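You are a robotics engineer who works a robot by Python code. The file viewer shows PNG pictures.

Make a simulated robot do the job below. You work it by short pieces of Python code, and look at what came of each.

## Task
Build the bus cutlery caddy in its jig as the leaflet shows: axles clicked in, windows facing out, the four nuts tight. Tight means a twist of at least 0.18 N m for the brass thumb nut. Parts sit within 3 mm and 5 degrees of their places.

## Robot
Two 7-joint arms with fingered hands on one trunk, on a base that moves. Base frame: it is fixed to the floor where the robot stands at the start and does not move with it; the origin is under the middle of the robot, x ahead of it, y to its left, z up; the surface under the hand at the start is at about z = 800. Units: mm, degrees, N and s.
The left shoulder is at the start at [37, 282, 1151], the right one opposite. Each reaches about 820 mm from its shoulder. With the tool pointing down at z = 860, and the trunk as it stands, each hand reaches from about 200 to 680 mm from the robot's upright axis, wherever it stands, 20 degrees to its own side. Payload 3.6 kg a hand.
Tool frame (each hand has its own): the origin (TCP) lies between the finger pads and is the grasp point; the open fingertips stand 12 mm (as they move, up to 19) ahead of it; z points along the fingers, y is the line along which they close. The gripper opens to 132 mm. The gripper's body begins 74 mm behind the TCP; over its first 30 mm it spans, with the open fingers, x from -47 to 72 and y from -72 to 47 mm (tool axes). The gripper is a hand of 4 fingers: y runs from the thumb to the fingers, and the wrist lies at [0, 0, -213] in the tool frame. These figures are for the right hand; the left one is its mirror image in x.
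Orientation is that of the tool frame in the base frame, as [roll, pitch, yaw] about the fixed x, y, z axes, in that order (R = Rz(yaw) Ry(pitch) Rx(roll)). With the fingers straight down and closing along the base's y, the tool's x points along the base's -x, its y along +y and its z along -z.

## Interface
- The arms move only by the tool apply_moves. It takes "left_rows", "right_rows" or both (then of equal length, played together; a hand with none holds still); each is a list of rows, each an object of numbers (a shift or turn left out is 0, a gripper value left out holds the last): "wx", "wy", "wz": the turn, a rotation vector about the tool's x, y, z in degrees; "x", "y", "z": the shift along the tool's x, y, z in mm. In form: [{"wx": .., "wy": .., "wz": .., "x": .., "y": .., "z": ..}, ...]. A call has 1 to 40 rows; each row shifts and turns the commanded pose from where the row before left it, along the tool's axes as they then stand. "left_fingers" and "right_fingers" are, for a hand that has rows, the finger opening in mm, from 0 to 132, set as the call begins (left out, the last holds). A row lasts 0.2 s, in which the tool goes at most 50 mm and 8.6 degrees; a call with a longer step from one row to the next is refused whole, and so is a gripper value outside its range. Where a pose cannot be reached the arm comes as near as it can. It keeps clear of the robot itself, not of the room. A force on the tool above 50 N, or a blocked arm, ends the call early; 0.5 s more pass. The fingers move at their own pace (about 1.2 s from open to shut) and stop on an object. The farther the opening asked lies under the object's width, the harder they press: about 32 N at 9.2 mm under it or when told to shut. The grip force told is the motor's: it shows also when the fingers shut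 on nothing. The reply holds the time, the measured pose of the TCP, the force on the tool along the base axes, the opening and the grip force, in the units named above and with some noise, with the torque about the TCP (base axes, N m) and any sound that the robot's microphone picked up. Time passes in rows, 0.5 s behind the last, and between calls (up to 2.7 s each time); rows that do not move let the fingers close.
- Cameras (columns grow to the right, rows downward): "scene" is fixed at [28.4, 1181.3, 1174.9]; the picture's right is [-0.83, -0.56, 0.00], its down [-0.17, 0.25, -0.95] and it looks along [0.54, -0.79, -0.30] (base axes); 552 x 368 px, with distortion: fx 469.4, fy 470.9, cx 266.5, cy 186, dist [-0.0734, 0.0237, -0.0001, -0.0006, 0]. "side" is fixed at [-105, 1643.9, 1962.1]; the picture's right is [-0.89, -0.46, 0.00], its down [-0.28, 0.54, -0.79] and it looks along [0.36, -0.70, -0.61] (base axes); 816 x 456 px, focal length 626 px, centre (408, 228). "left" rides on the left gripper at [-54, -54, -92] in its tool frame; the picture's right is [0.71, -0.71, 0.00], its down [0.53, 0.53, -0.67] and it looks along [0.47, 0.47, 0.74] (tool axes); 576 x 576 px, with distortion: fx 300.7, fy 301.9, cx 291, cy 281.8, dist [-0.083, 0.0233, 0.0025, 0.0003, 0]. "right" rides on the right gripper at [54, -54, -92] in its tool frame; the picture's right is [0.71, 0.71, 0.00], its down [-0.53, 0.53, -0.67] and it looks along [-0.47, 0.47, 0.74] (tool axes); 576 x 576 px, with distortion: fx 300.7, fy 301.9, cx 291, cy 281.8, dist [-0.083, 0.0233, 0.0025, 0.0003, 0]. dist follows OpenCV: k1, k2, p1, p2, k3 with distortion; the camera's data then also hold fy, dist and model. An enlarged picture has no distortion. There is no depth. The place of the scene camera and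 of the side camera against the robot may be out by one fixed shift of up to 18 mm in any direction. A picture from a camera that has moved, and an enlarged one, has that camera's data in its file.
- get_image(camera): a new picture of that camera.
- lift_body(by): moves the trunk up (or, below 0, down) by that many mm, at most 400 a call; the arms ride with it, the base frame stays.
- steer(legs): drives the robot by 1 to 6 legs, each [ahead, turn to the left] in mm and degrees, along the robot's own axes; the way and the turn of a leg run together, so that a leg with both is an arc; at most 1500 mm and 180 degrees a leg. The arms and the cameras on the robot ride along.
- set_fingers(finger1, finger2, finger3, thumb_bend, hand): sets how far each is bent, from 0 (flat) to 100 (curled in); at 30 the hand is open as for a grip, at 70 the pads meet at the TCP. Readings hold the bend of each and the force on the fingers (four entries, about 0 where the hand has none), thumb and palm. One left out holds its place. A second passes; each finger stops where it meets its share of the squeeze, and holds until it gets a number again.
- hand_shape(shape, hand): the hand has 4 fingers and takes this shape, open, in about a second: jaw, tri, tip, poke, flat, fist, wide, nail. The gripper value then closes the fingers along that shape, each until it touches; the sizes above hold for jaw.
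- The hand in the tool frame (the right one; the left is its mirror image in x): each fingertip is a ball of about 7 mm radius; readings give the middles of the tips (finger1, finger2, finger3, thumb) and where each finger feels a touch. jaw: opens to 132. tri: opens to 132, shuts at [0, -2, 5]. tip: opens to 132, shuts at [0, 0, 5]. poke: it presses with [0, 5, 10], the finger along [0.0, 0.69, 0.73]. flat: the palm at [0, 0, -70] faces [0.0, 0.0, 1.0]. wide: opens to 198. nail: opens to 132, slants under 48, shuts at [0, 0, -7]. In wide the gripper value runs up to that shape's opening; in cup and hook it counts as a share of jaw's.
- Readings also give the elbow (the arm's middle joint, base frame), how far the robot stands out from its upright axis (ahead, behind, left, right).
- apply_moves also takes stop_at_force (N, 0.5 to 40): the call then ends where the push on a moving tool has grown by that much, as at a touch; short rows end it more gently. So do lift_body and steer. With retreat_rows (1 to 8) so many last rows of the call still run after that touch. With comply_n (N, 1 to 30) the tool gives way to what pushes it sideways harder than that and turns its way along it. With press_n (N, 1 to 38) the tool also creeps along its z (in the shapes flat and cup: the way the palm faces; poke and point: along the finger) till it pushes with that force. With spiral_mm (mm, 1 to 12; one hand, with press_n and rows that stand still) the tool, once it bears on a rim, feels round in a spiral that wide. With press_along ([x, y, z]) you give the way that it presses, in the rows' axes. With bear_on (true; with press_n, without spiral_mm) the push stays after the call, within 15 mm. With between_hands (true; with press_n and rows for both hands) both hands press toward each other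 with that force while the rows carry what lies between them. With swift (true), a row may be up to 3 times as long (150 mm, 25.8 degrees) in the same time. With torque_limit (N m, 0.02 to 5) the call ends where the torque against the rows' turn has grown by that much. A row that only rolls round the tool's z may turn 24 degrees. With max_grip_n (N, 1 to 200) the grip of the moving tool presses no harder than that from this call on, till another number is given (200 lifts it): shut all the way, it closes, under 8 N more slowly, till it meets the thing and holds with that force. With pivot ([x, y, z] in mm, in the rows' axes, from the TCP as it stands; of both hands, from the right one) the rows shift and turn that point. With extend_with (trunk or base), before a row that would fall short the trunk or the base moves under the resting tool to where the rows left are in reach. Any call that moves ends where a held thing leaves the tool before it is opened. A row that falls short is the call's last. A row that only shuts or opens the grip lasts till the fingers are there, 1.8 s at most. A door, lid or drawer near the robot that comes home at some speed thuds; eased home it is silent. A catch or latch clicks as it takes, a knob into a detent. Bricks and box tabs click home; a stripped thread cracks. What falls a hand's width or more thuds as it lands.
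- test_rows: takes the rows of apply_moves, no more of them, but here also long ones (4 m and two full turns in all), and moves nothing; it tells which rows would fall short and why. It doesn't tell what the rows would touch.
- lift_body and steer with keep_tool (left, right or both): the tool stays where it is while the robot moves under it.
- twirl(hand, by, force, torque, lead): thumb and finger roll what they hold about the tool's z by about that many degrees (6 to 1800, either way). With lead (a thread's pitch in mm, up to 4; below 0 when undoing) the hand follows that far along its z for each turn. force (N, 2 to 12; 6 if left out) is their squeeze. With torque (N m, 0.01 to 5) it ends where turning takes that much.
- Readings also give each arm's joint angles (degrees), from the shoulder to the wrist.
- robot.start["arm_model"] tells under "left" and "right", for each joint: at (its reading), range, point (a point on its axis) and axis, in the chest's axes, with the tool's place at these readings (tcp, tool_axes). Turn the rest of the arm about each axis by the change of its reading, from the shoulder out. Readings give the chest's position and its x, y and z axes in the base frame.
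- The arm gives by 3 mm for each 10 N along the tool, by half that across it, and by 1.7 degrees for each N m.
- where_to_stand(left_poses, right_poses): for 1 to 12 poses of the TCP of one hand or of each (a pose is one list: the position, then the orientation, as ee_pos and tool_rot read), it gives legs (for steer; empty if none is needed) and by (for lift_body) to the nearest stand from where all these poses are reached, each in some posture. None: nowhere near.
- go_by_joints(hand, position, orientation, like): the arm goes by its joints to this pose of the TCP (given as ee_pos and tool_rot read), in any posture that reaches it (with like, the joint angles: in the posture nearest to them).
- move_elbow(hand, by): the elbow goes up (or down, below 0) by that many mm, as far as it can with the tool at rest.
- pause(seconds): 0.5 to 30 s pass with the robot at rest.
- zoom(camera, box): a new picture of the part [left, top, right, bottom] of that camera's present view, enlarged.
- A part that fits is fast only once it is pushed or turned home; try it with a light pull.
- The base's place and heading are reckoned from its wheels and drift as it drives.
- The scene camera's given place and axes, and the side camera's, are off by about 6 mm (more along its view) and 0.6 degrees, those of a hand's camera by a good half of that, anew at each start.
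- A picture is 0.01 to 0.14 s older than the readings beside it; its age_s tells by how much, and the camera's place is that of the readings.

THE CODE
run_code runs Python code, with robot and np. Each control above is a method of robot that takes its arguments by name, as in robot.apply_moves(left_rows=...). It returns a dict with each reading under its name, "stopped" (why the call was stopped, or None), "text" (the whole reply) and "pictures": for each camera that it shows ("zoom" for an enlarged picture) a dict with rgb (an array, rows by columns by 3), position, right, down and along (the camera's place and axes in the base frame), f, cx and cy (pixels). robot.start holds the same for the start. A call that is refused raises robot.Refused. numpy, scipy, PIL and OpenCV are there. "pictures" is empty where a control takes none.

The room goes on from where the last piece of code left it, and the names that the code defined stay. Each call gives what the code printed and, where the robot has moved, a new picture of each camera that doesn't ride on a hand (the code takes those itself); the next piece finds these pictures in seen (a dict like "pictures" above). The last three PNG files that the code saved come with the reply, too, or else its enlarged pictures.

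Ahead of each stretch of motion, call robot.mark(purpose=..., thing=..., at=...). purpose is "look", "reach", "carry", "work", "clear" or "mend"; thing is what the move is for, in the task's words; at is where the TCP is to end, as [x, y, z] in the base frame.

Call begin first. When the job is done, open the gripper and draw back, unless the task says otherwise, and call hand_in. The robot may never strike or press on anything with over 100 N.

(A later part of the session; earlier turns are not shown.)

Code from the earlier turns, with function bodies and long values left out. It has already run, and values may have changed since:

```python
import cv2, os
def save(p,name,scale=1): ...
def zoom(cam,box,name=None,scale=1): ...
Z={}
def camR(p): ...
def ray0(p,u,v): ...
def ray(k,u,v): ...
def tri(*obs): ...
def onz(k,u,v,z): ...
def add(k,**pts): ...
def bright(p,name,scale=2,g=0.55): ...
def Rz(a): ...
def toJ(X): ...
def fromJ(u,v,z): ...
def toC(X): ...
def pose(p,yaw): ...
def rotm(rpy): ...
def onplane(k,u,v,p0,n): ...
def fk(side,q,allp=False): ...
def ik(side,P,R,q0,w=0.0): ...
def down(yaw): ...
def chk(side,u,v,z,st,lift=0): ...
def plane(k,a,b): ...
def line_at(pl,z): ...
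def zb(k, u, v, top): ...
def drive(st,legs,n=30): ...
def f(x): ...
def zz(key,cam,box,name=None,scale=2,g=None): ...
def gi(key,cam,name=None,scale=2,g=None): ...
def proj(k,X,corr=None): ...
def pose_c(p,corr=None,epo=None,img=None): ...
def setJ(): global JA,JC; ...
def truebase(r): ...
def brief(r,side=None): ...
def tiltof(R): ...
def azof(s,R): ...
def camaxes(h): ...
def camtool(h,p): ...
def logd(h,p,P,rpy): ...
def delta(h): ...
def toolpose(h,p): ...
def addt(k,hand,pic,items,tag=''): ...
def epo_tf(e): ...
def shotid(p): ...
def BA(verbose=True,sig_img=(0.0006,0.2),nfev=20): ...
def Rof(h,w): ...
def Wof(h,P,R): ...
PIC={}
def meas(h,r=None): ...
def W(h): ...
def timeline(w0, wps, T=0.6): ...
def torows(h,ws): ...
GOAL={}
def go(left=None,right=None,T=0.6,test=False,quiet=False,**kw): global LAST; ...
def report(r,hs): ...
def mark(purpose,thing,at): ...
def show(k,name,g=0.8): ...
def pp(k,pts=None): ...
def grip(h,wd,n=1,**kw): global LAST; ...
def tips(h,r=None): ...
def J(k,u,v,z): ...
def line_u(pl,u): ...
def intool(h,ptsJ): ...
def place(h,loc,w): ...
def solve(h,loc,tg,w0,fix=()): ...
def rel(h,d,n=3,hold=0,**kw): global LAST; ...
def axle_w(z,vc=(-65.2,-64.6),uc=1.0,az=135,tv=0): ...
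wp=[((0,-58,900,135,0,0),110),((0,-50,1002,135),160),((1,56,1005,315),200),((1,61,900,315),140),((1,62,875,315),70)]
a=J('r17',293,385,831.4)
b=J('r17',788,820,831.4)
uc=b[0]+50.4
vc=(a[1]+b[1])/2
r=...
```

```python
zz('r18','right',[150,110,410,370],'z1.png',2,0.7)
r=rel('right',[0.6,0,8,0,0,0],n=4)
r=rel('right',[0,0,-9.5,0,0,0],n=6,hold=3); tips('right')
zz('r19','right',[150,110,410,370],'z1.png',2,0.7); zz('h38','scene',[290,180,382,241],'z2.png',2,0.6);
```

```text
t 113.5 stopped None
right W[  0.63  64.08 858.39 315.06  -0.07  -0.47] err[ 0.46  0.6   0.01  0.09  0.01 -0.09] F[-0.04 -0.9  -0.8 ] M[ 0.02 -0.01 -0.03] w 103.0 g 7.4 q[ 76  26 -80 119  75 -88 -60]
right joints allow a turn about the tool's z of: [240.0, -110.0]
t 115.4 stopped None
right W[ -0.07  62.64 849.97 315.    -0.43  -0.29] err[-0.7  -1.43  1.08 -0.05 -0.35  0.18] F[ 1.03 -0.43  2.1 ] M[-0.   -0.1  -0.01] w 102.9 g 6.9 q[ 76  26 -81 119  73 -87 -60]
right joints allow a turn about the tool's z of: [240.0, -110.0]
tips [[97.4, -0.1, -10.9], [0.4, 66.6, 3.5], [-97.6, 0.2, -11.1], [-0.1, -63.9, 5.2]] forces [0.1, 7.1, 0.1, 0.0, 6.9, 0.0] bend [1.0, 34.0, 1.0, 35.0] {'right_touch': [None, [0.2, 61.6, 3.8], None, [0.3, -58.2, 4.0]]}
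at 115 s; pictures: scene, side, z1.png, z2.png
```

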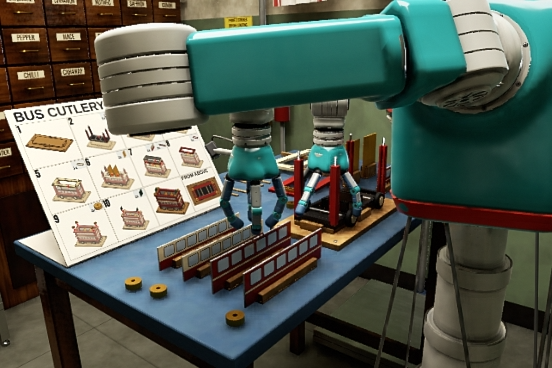

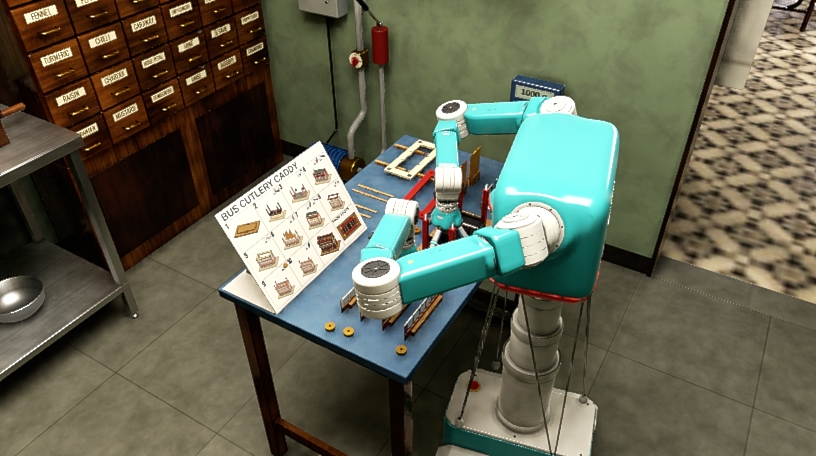

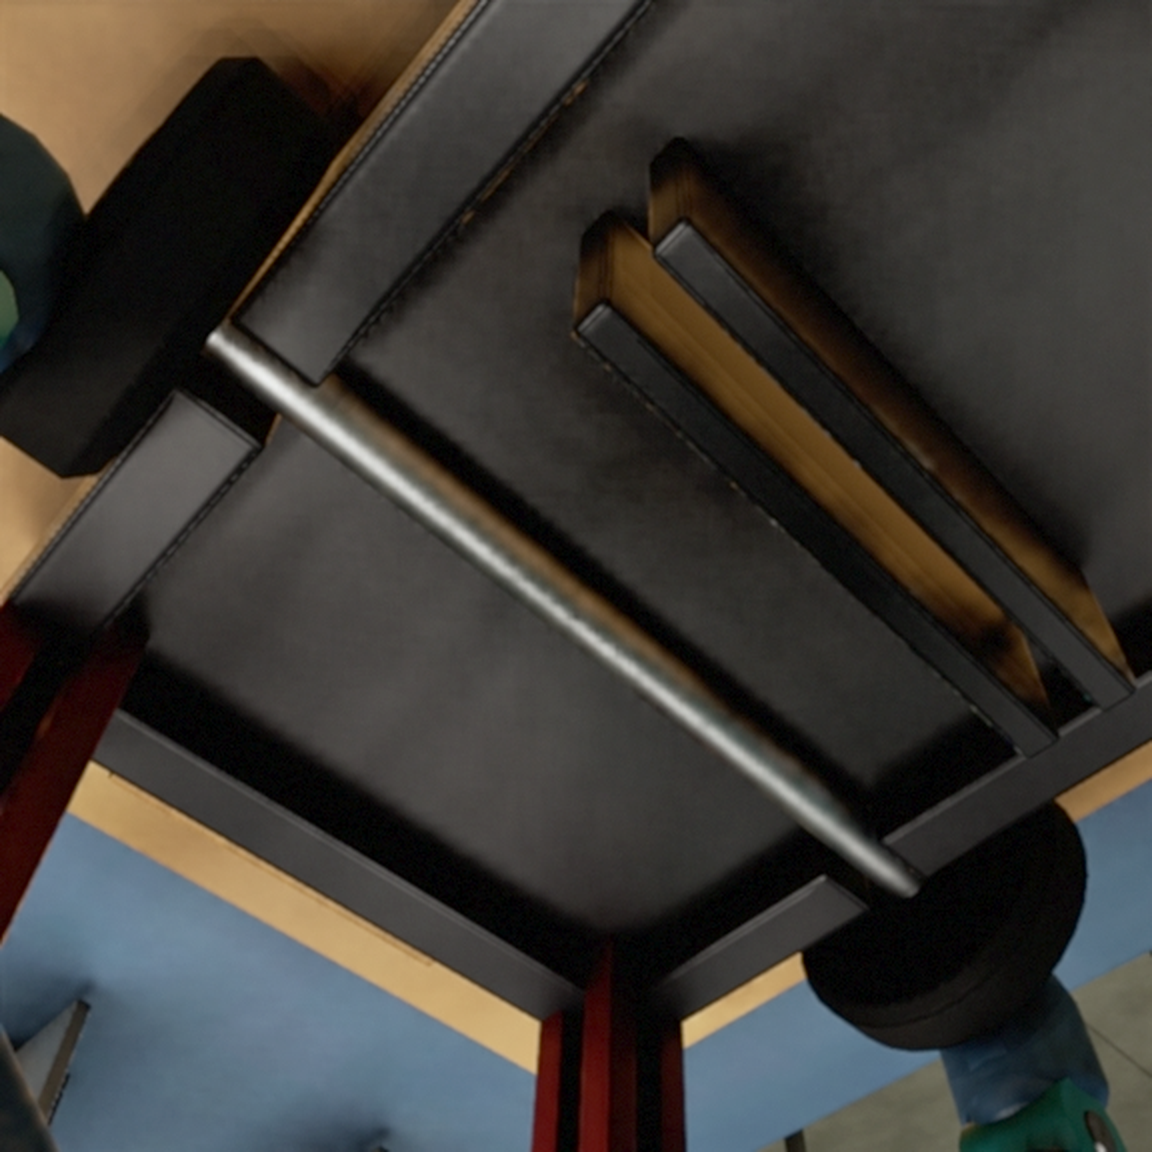

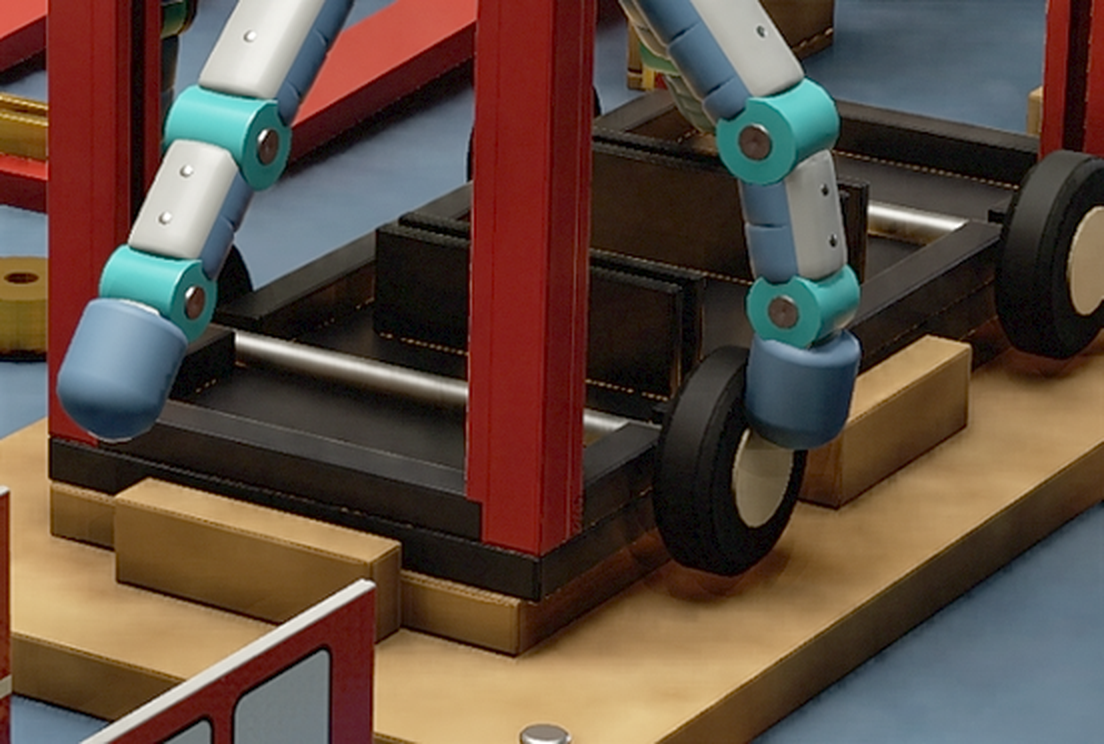

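```python
mark('work','first axle',(0,63,848))
r=rel('right',[0,0,-1.8,0,-0.6,0],n=3,hold=3); tips('right')
```

```text
t 117.0 stopped None
right W[  2.15  63.9  848.69 314.97  -0.7   -0.54] err[ 2.21  1.26  0.52 -0.03  0.32 -0.26] F[ 4.31 -0.02  4.  ] M[0.02 0.04 0.03] w 102.2 g 9.8 q[ 76  25 -81 118  73 -87 -60]
right joints allow a turn about the tool's z of: [240.0, -110.0]
heard: snap
tips [[97.4, -0.1, -10.9], [-0.2, 66.8, 4.1], [-97.6, 0.2, -11.1], [-0.1, -62.1, 4.5]] forces [0.1, 7.2, 0.0, 0.1, 11.7, 0.0] bend [1.0, 34.0, 1.0, 37.0] {'right_touch': [None, [0.5, 62.5, 3.9], None, [0.0, -58.6, 4.0]]}
at 117 s; pictures: scene, side
```

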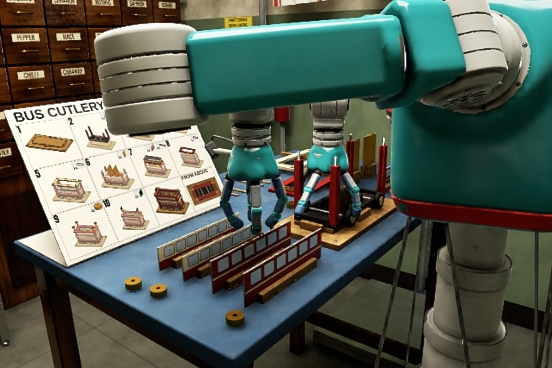

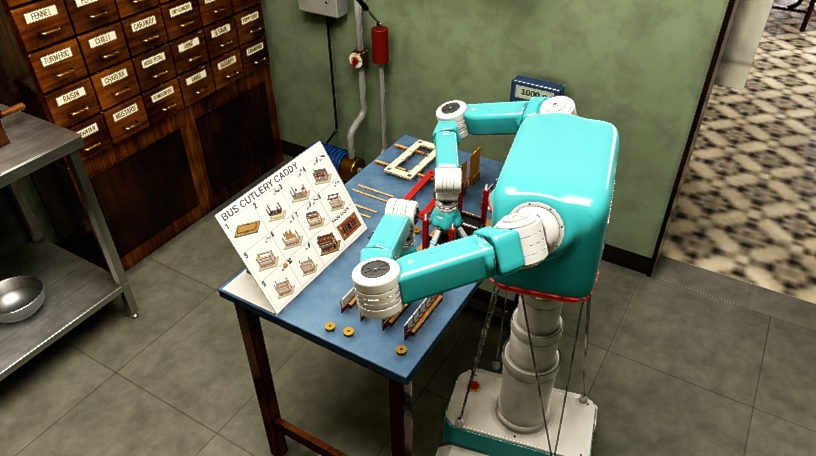

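```python
mark('clear','first axle',(1,62,1040))
r=robot.set_fingers(finger2=27,thumb_bend=27,hand='right'); LAST=r; report(r,['right']); tips('right')
zz('r20','right',[150,110,410,370],'z1.png',2,0.7); zz('h39','scene',[290,180,382,241],'z2.png',2,0.6);
```

```text
t 118.3 stopped None
right W[ -0.85  62.94 847.46 315.11  -0.44  -0.45] err[-0.78  0.3  -0.72  0.11  0.58 -0.17] F[ 1.   -0.03  0.4 ] M[ 0.    0.   -0.01] w 112.5 g 0.1 q[ 76  25 -81 119  73 -87 -60]
tips [[97.4, -0.1, -10.9], [0.7, 74.9, 3.8], [-97.6, 0.2, -11.1], [0.3, -79.7, 1.0]] forces [0.0, 0.0, 0.1, 0.0, 0.0, 0.0] bend [1.0, 28.0, 1.0, 31.0] {}
at 118 s; pictures: scene, side, z1.png, z2.png
```

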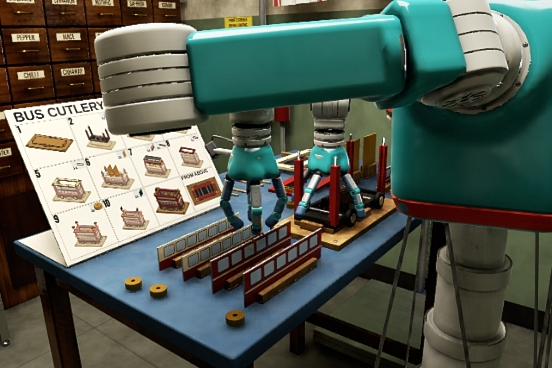

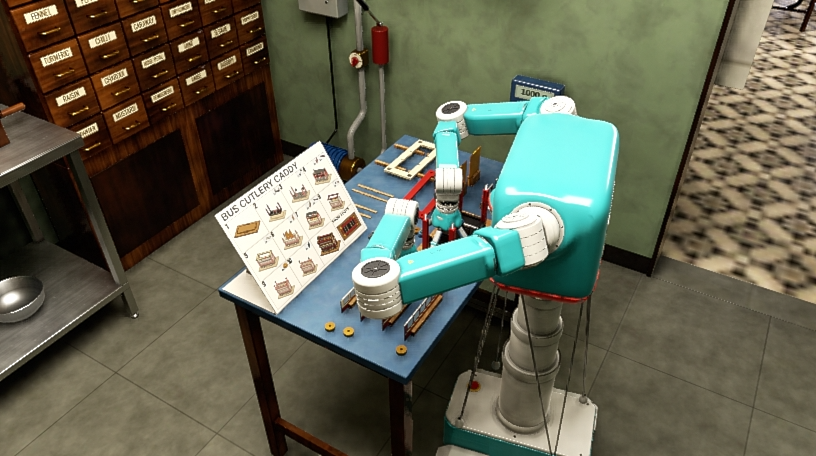

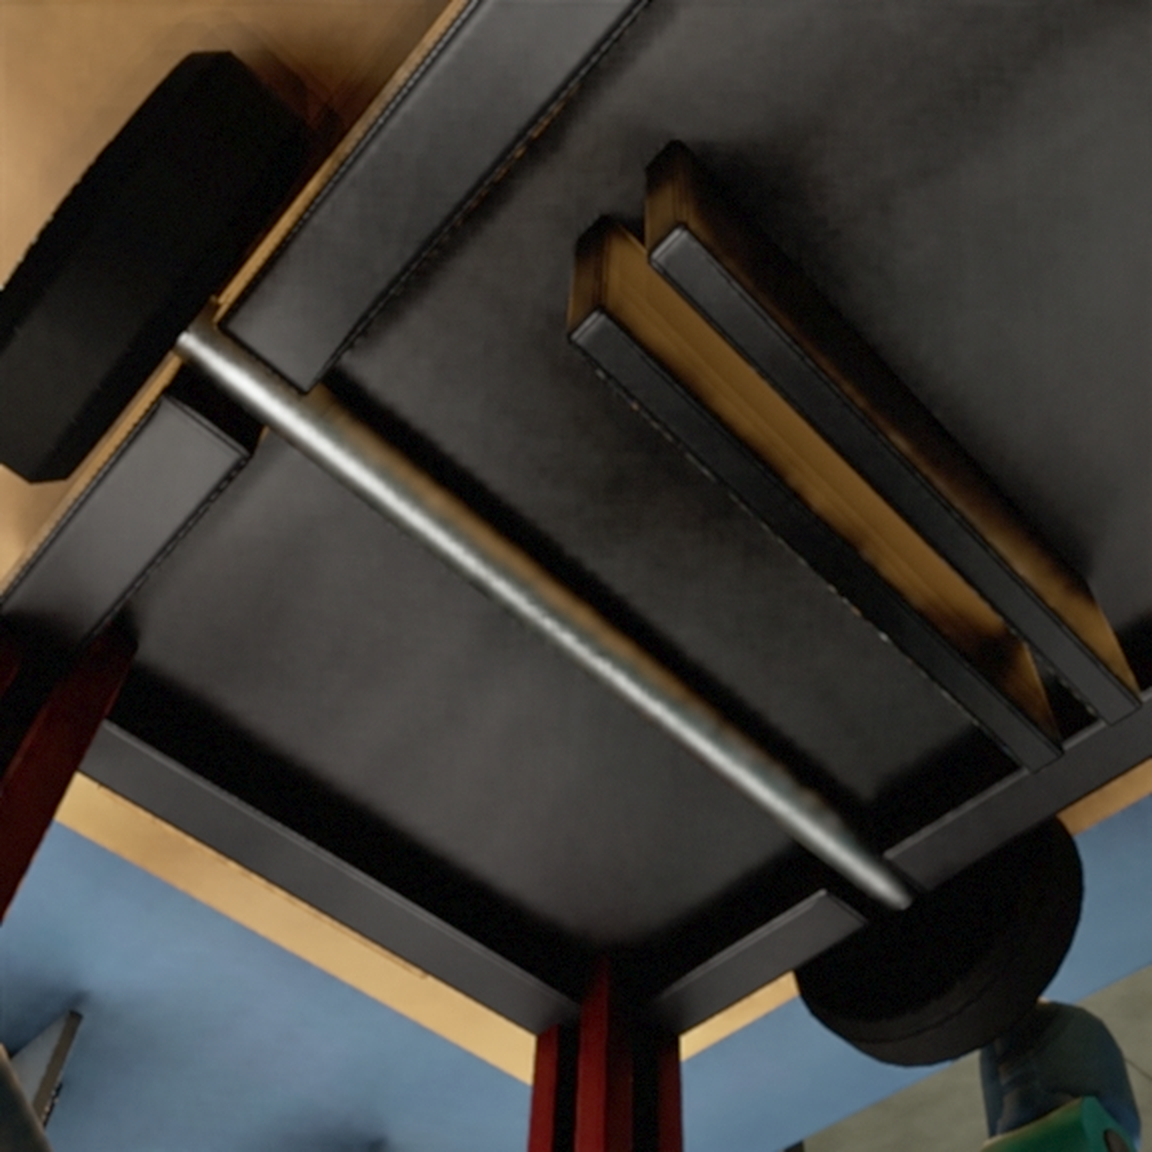

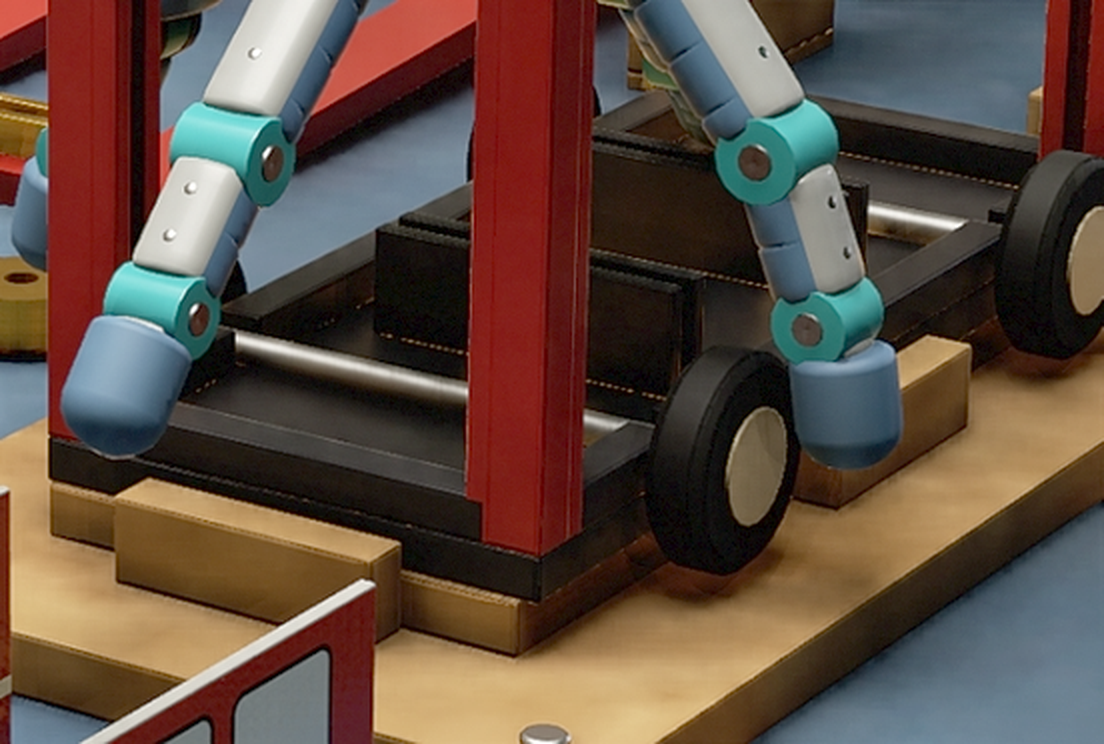

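```python
def crop(k,box,s=4,g=0.55):
    a=Z[k]['rgb'][box[1]:box[3],box[0]:box[2]]; a=(255*(a/255.)**g).astype(np.uint8); return cv2.resize(a,None,fx=s,fy=s,interpolation=cv2.INTER_CUBIC)
save(np.hstack([crop(k,(455,50,552,200)) for k in('h36','h37','h39')]),'z1.png')
def shift(k0,k1,box,m=6):
    f=lambda k:cv2.GaussianBlur(((Z[k]['rgb'].mean(2)/255.)**0.5).astype(np.float32),(0,0),0.8)
    a=f(k0);b=np.pad(f(k1),m,mode='edge'); t=a[box[1]:box[3],box[0]:box[2]]; s=b[box[1]:box[3]+2*m,box[0]:box[2]+2*m]
    c=cv2.matchTemplate(cv2.resize(s,None,fx=8,fy=8,interpolation=cv2.INTER_CUBIC),cv2.resize(t,None,fx=8,fy=8,interpolation=cv2.INTER_CUBIC),cv2.TM_CCOEFF_NORMED)
    _,mx,_,loc=cv2.minMaxLoc(c); return np.r_[np.array(loc)/8.-m,mx]
for k in('h37','h38','h39'):
    print(k,'hub2',shift('h36',k,(528,98,546,162)),'far post',shift('h36',k,(520,20,546,70)),'near corner',shift('h36',k,(250,262,285,305)),'rail notch2',shift('h36',k,(470,100,500,135)))
zz('h40','scene',[300,160,392,235],'z2.png',2,0.6)
for k in('h30','h31','h33','h34','h35','h40'):
    print(k,'hub2',shift('h34',k,(425,208,468,248)),'rail at notch2',shift('h34',k,(375,183,410,215)),'corner',shift('h34',k,(200,315,232,350)),'hub1',shift('h34',k,(290,262,330,325)))
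```

```text
h37 hub2 [ 1.12 -0.88  1.  ] far post [0.38 0.   0.99] near corner [1.62 0.38 0.96] rail notch2 [0.88 0.   1.  ]
h38 hub2 [ 0.62 -1.    1.  ] far post [-0.38  0.12  0.99] near corner [2.12 0.5  0.95] rail notch2 [0.25 0.   1.  ]
h39 hub2 [ 0.62 -1.    1.  ] far post [-0.38  0.12  0.99] near corner [2.   0.5  0.95] rail notch2 [0.38 0.   1.  ]
h30 hub2 [-0.62  0.12  1.  ] rail at notch2 [-0.38  0.25  1.  ] corner [-0.38  0.38  0.98] hub1 [-0.38  0.12  1.  ]
h31 hub2 [ 0.   -0.12  1.  ] rail at notch2 [ 0.38 -0.25  1.  ] corner [-0.25  0.    0.99] hub1 [-0.25  0.    1.  ]
h33 hub2 [-0.5   0.25  1.  ] rail at notch2 [-0.25  0.25  1.  ] corner [0.   0.25 0.99] hub1 [-0.12  0.12  1.  ]
h34 hub2 [0. 0. 1.] rail at notch2 [0. 0. 1.] corner [0. 0. 1.] hub1 [0. 0. 1.]
h35 hub2 [ 0.38 -1.    0.99] rail at notch2 [ 0.38 -0.62  1.  ] corner [ 1.62 -1.12  0.97] hub1 [ 1.25 -0.88  1.  ]
h40 hub2 [-0.38 -2.    0.98] rail at notch2 [ 0.5  -1.    0.94] corner [ 4.25 -0.88  0.95] hub1 [ 0.25 -2.5   0.97]
at 118 s; pictures: z1.png, z2.png
```

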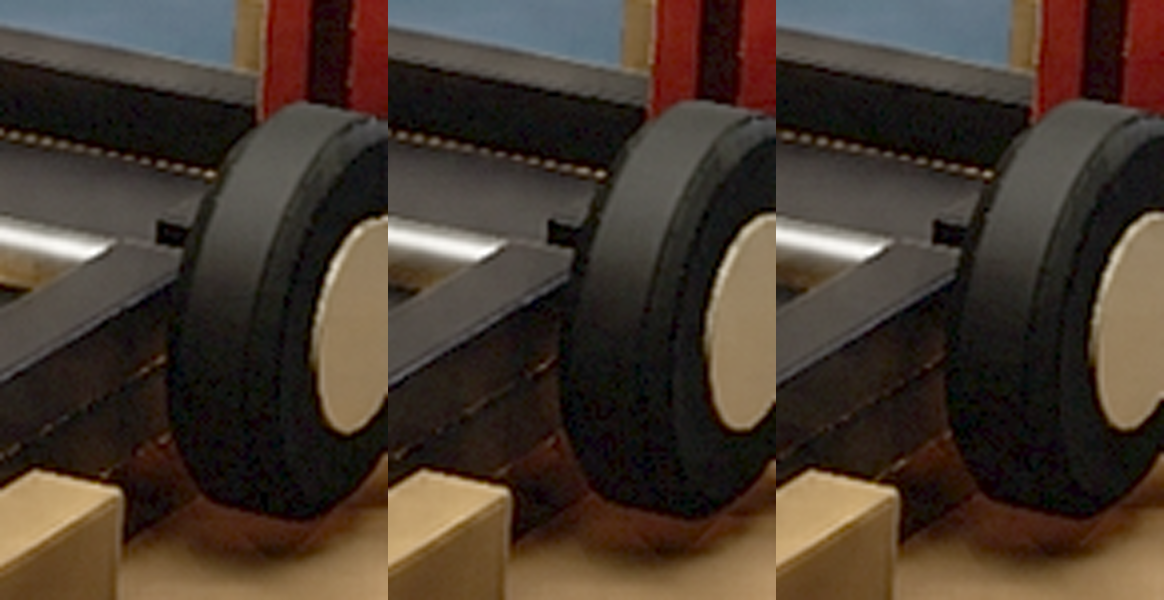

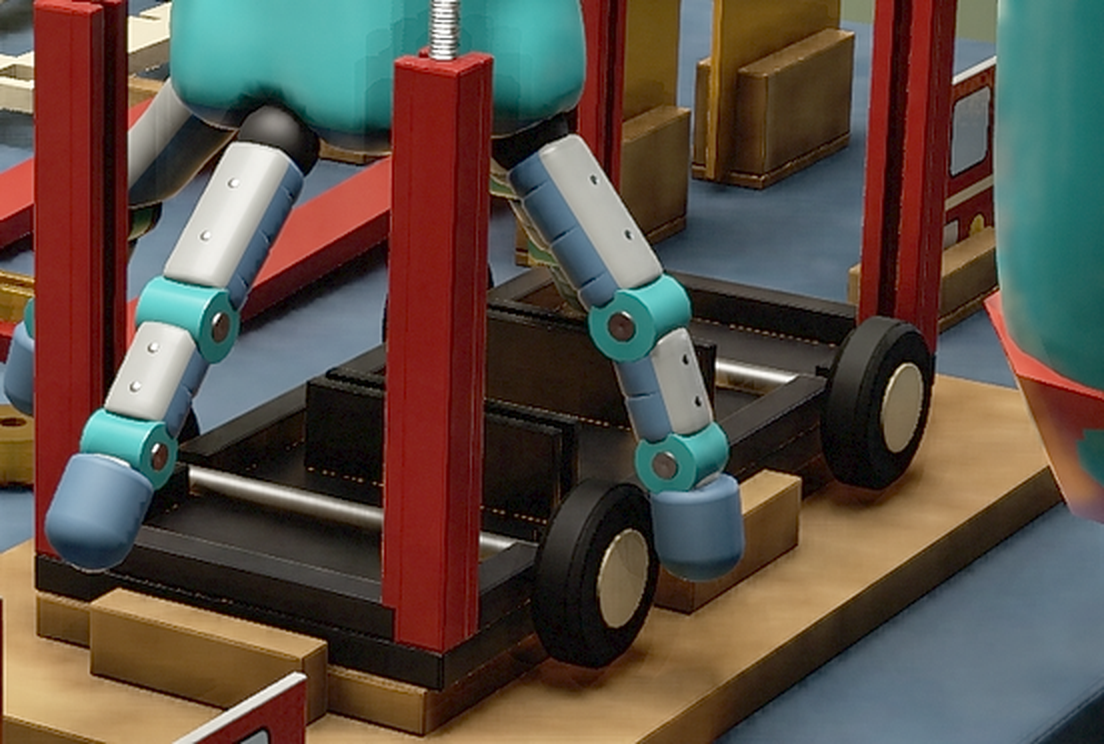

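```python
r=robot.lift_body(by=190,keep_tool='left'); LAST=r; GOAL.clear(); report(r,['left','right']); print(r['chest position'],r['chest axes'],r['left_elbow'],r['right_elbow'])
zz('h41','scene',[300,160,392,235],'z2.png',2,0.6)
print('hub2',shift('h40','h41',(425,208,468,248)),'hub1',shift('h40','h41',(290,262,318,325)))
```

```text
t 121.8 stopped None
left W[ -6.55 299.68 893.46   0.06   0.12   0.24] err F[-0.09 -0.11  0.2 ] M[-0.    0.01  0.  ] w 33.0 g 0.0 q[  53   48  -86  111 -122   70   23]
right W[  -0.55   63.42 1037.92  315.09   -0.57   -0.42] err F[ 0.05 -0.7   0.1 ] M[ 0.04  0.01 -0.01] w 109.9 g 0.0 q[ 75  25 -82 117  74 -85 -61]
[168.1, 377.1, 1335.2] [[0.9894, 0.1454, -0.0019], [-0.1454, 0.9894, 0.0], [0.0018, 0.0002, 1.0]] [361.8, 869.1, 1220.3] [553.7, 114.6, 1283.2]
hub2 [0.   0.12 1.  ] hub1 [ 0.25 -0.25  0.98]
at 122 s; pictures: scene, side, z2.png
```

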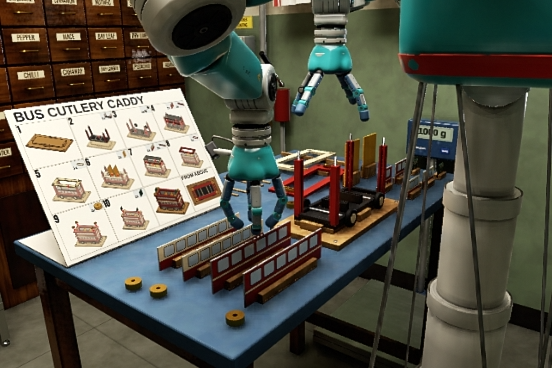

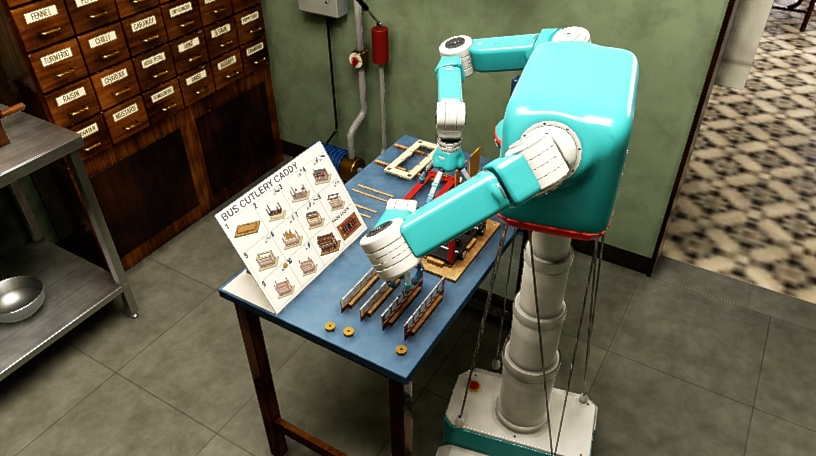

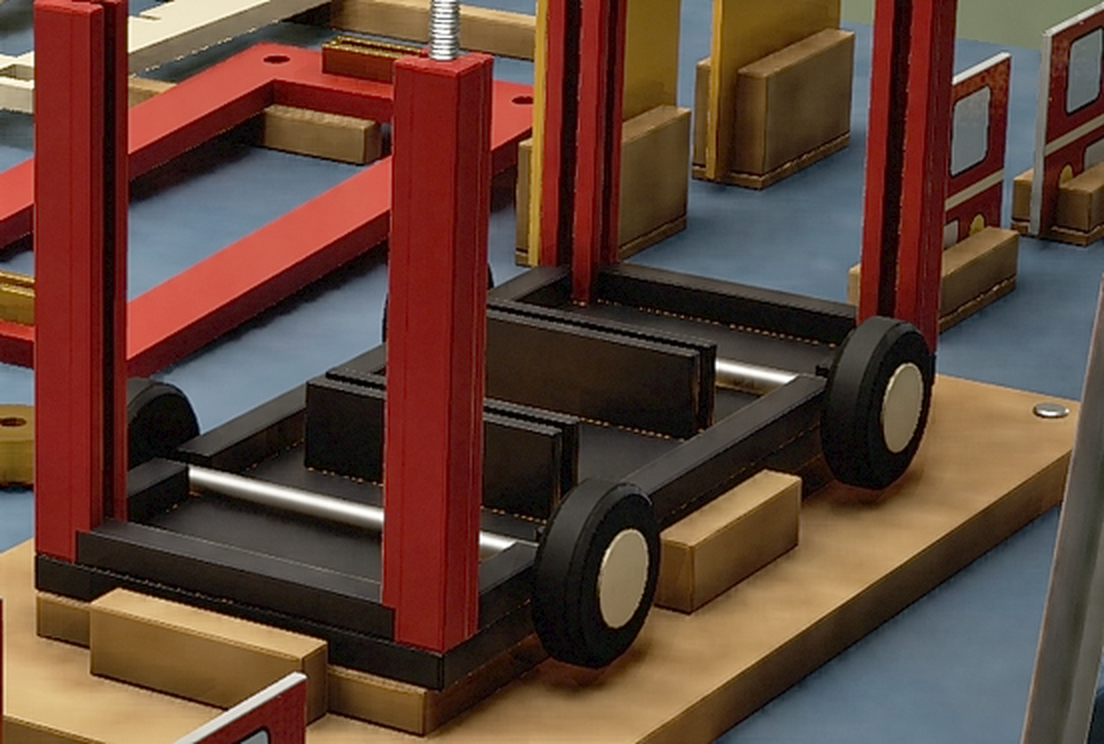

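```python
zz('r21','right',[150,0,450,300],'z3.png',2,0.7)
mark('look','second axle',(-8,-64,1005))
r=go(right=[((-8,-64,1005,360),140)])
zz('r22','right',[170,10,410,250],'z1.png',2,0.6); show(PIC['right'],'z2.png',0.7)
```

```text
t 123.9 stopped None
right W[  -7.13  -63.84 1004.14  360.08   -0.46   -0.03] err[ 0.87  0.16 -0.86  0.08 -0.46 -0.03] F[-0.13  0.39 -0.9 ] M[-0.    0.02 -0.01] w 109.9 g 0.1 q[  72   46  -95  136   64  -76 -105]
right joints allow a turn about the tool's z of: [300.0, -120.0]
at 124 s; pictures: scene, side, z3.png, z1.png, z2.png
```

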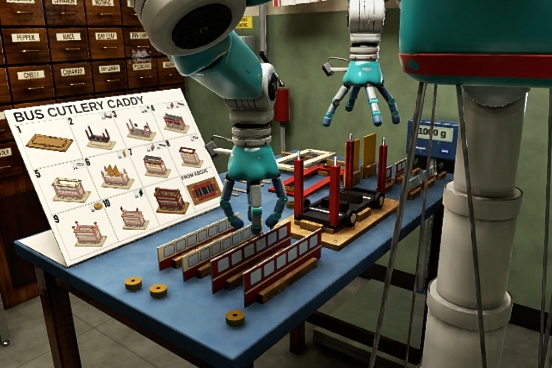

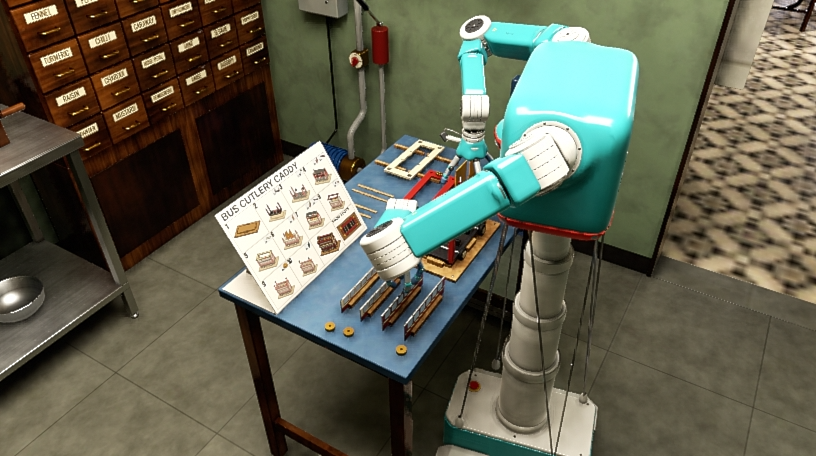

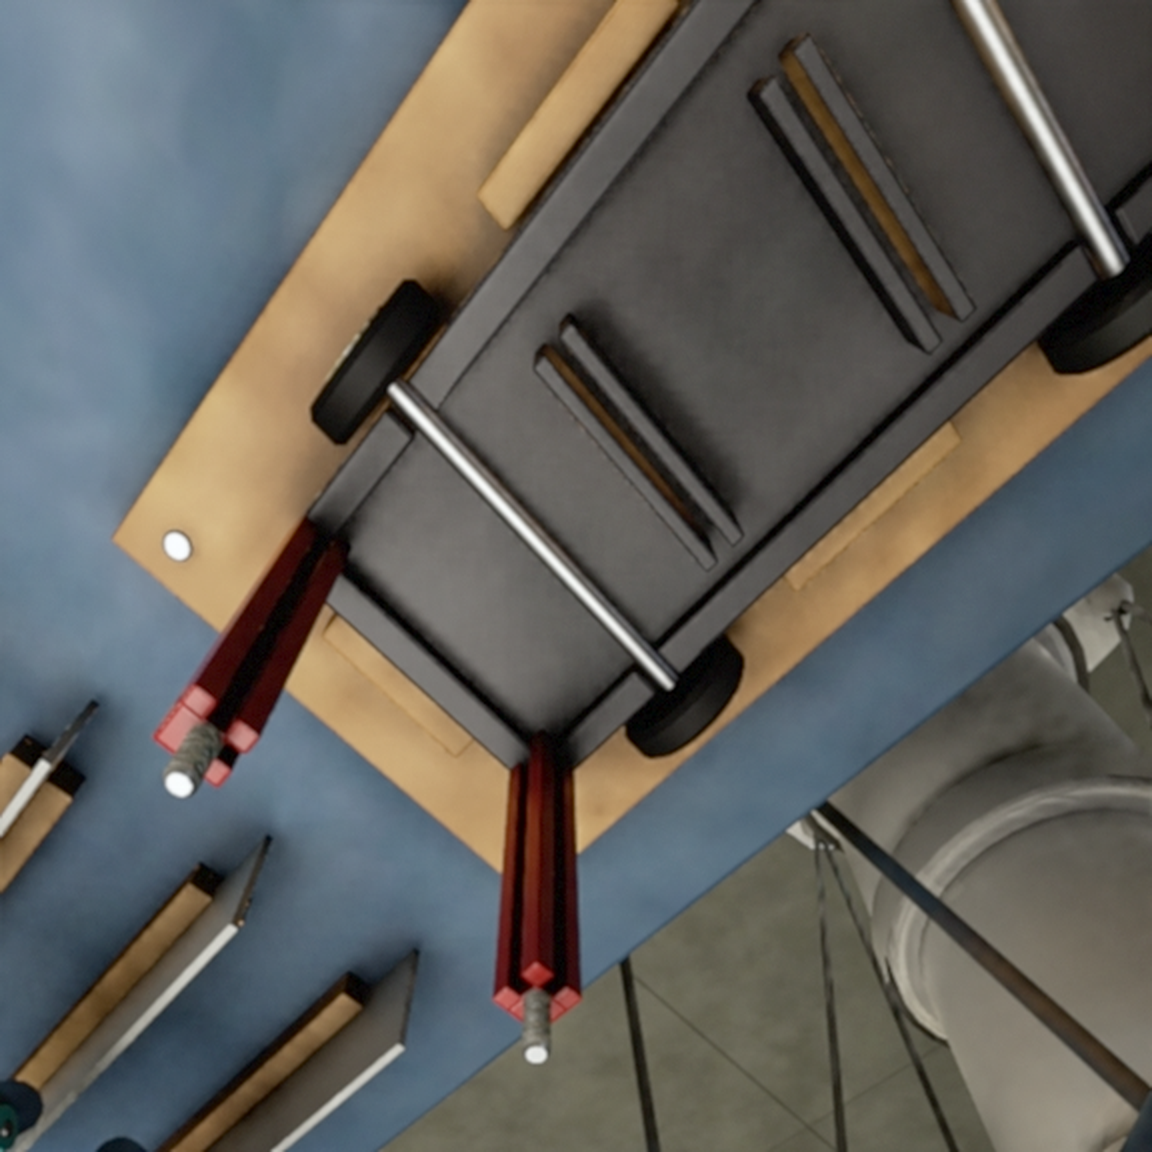

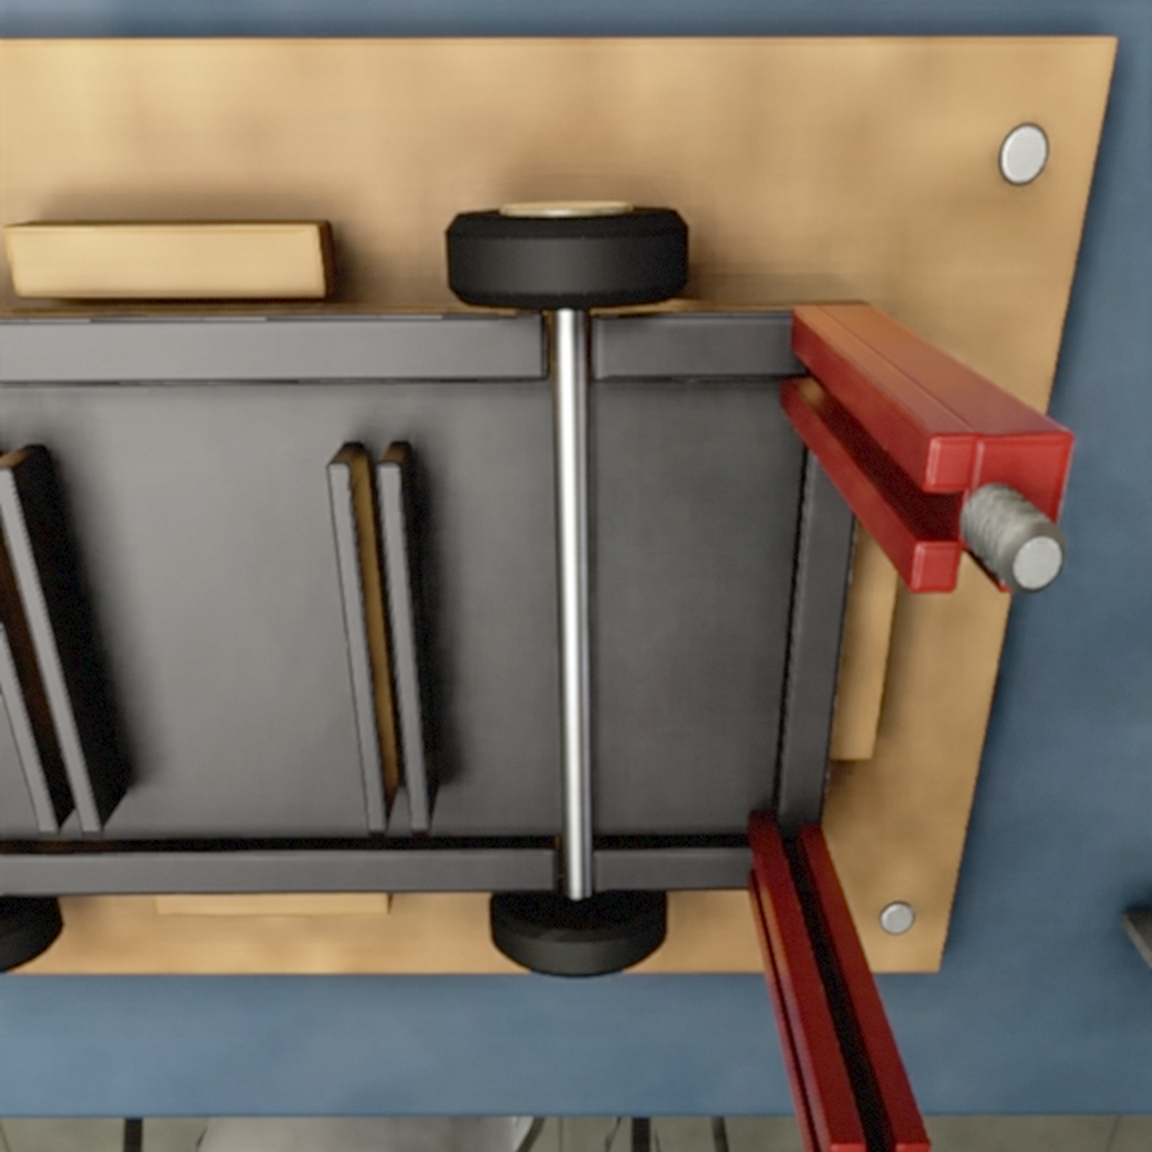

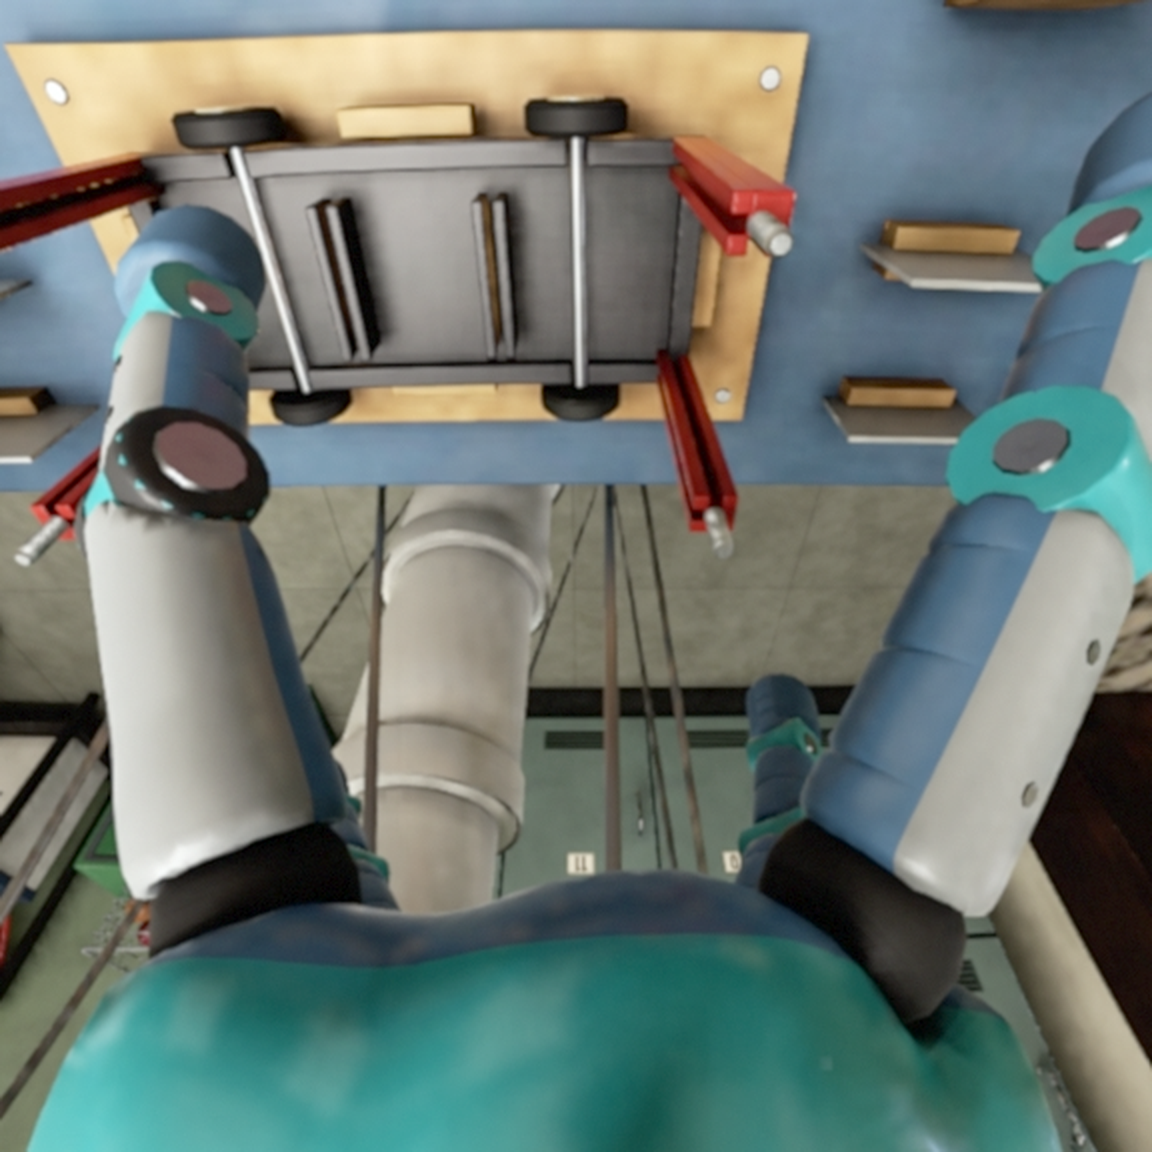

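```python
print(list(Z.keys()))
print(W('left'), W('right'))
```

```text
['a', 'b', 'c', 's1', 's2', 's3', 's4', 's5', 'd0', 'r1', 'r2', 'l1', 's6', 'd1', 's7', 'd2', 's8', 's9', 'S0', 'D0', 'd3', 's10', 'd4', 's11', 'l2', 'R0', 'L0', 's12', 'd5', 'r3', 'R1', 'L1', 'r4', 'L2', 'h1', 'h2', 'h3', 'L101', 'R102', 'L103', 'R104', 'l3', 'r5', 'h4', 'h5', 'L105', 'L106', 'h6', 'L107', 'h7', 'l4', 'h8', 'L108', 'h9', 'l5', 'L109', 'h10', 'R110', 'r6', 'h11', 'h12', 'h13', 'R111', 'h14', 'R112', 'R113', 'h15', 'R114', 'h16', 'r7', 'h17', 'h18', 'R115', 'r8', 'h19', 'R116', 'r9', 'h20', 'R117', 'R118', 'h21', 'R119', 'R120', 'h22', 'R121', 'R122', 'R123', 'h23', 'R124', 'R125', 'h24', 'R126', 'h25', 'R127', 'R128', 'R129', 'r10', 'h26', 'h27', 'R130', 'r11', 'h28', 'R131', 'r12', 'h29', 'R132', 'r13', 'R133', 'r14', 'R134', 'r15', 'h30', 'R135', 'h31', 'R136', 'r16', 'h32', 'R137', 'R138', 'R139', 'R140', 'h33', 'R141', 'h34', 'R142', 'R143', 'R144', 'R145', 'R146', 'h35', 'R147', 'R148', 'R149', 'r17', 'h36', 'R150', 'R151', 'h37', 'r18', 'R152', 'R153', 'r19', 'h38', 'R154', 'R155', 'r20', 'h39', 'h40', 'L156', 'R157', 'h41', 'r21', 'R158', 'r22']
[ -6.55 299.68 893.46   0.06   0.12   0.24] [  -7.13  -63.84 1004.14  360.08   -0.46   -0.03]
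at 124 s; pictures: none, as the robot has not moved
```

```python
show('r21','a.png',0.6); show('r22','b.png',0.6)
gi('r23','right','c.png',2,0.6)
```

```text
at 124 s; pictures: a.png, b.png, c.png
```

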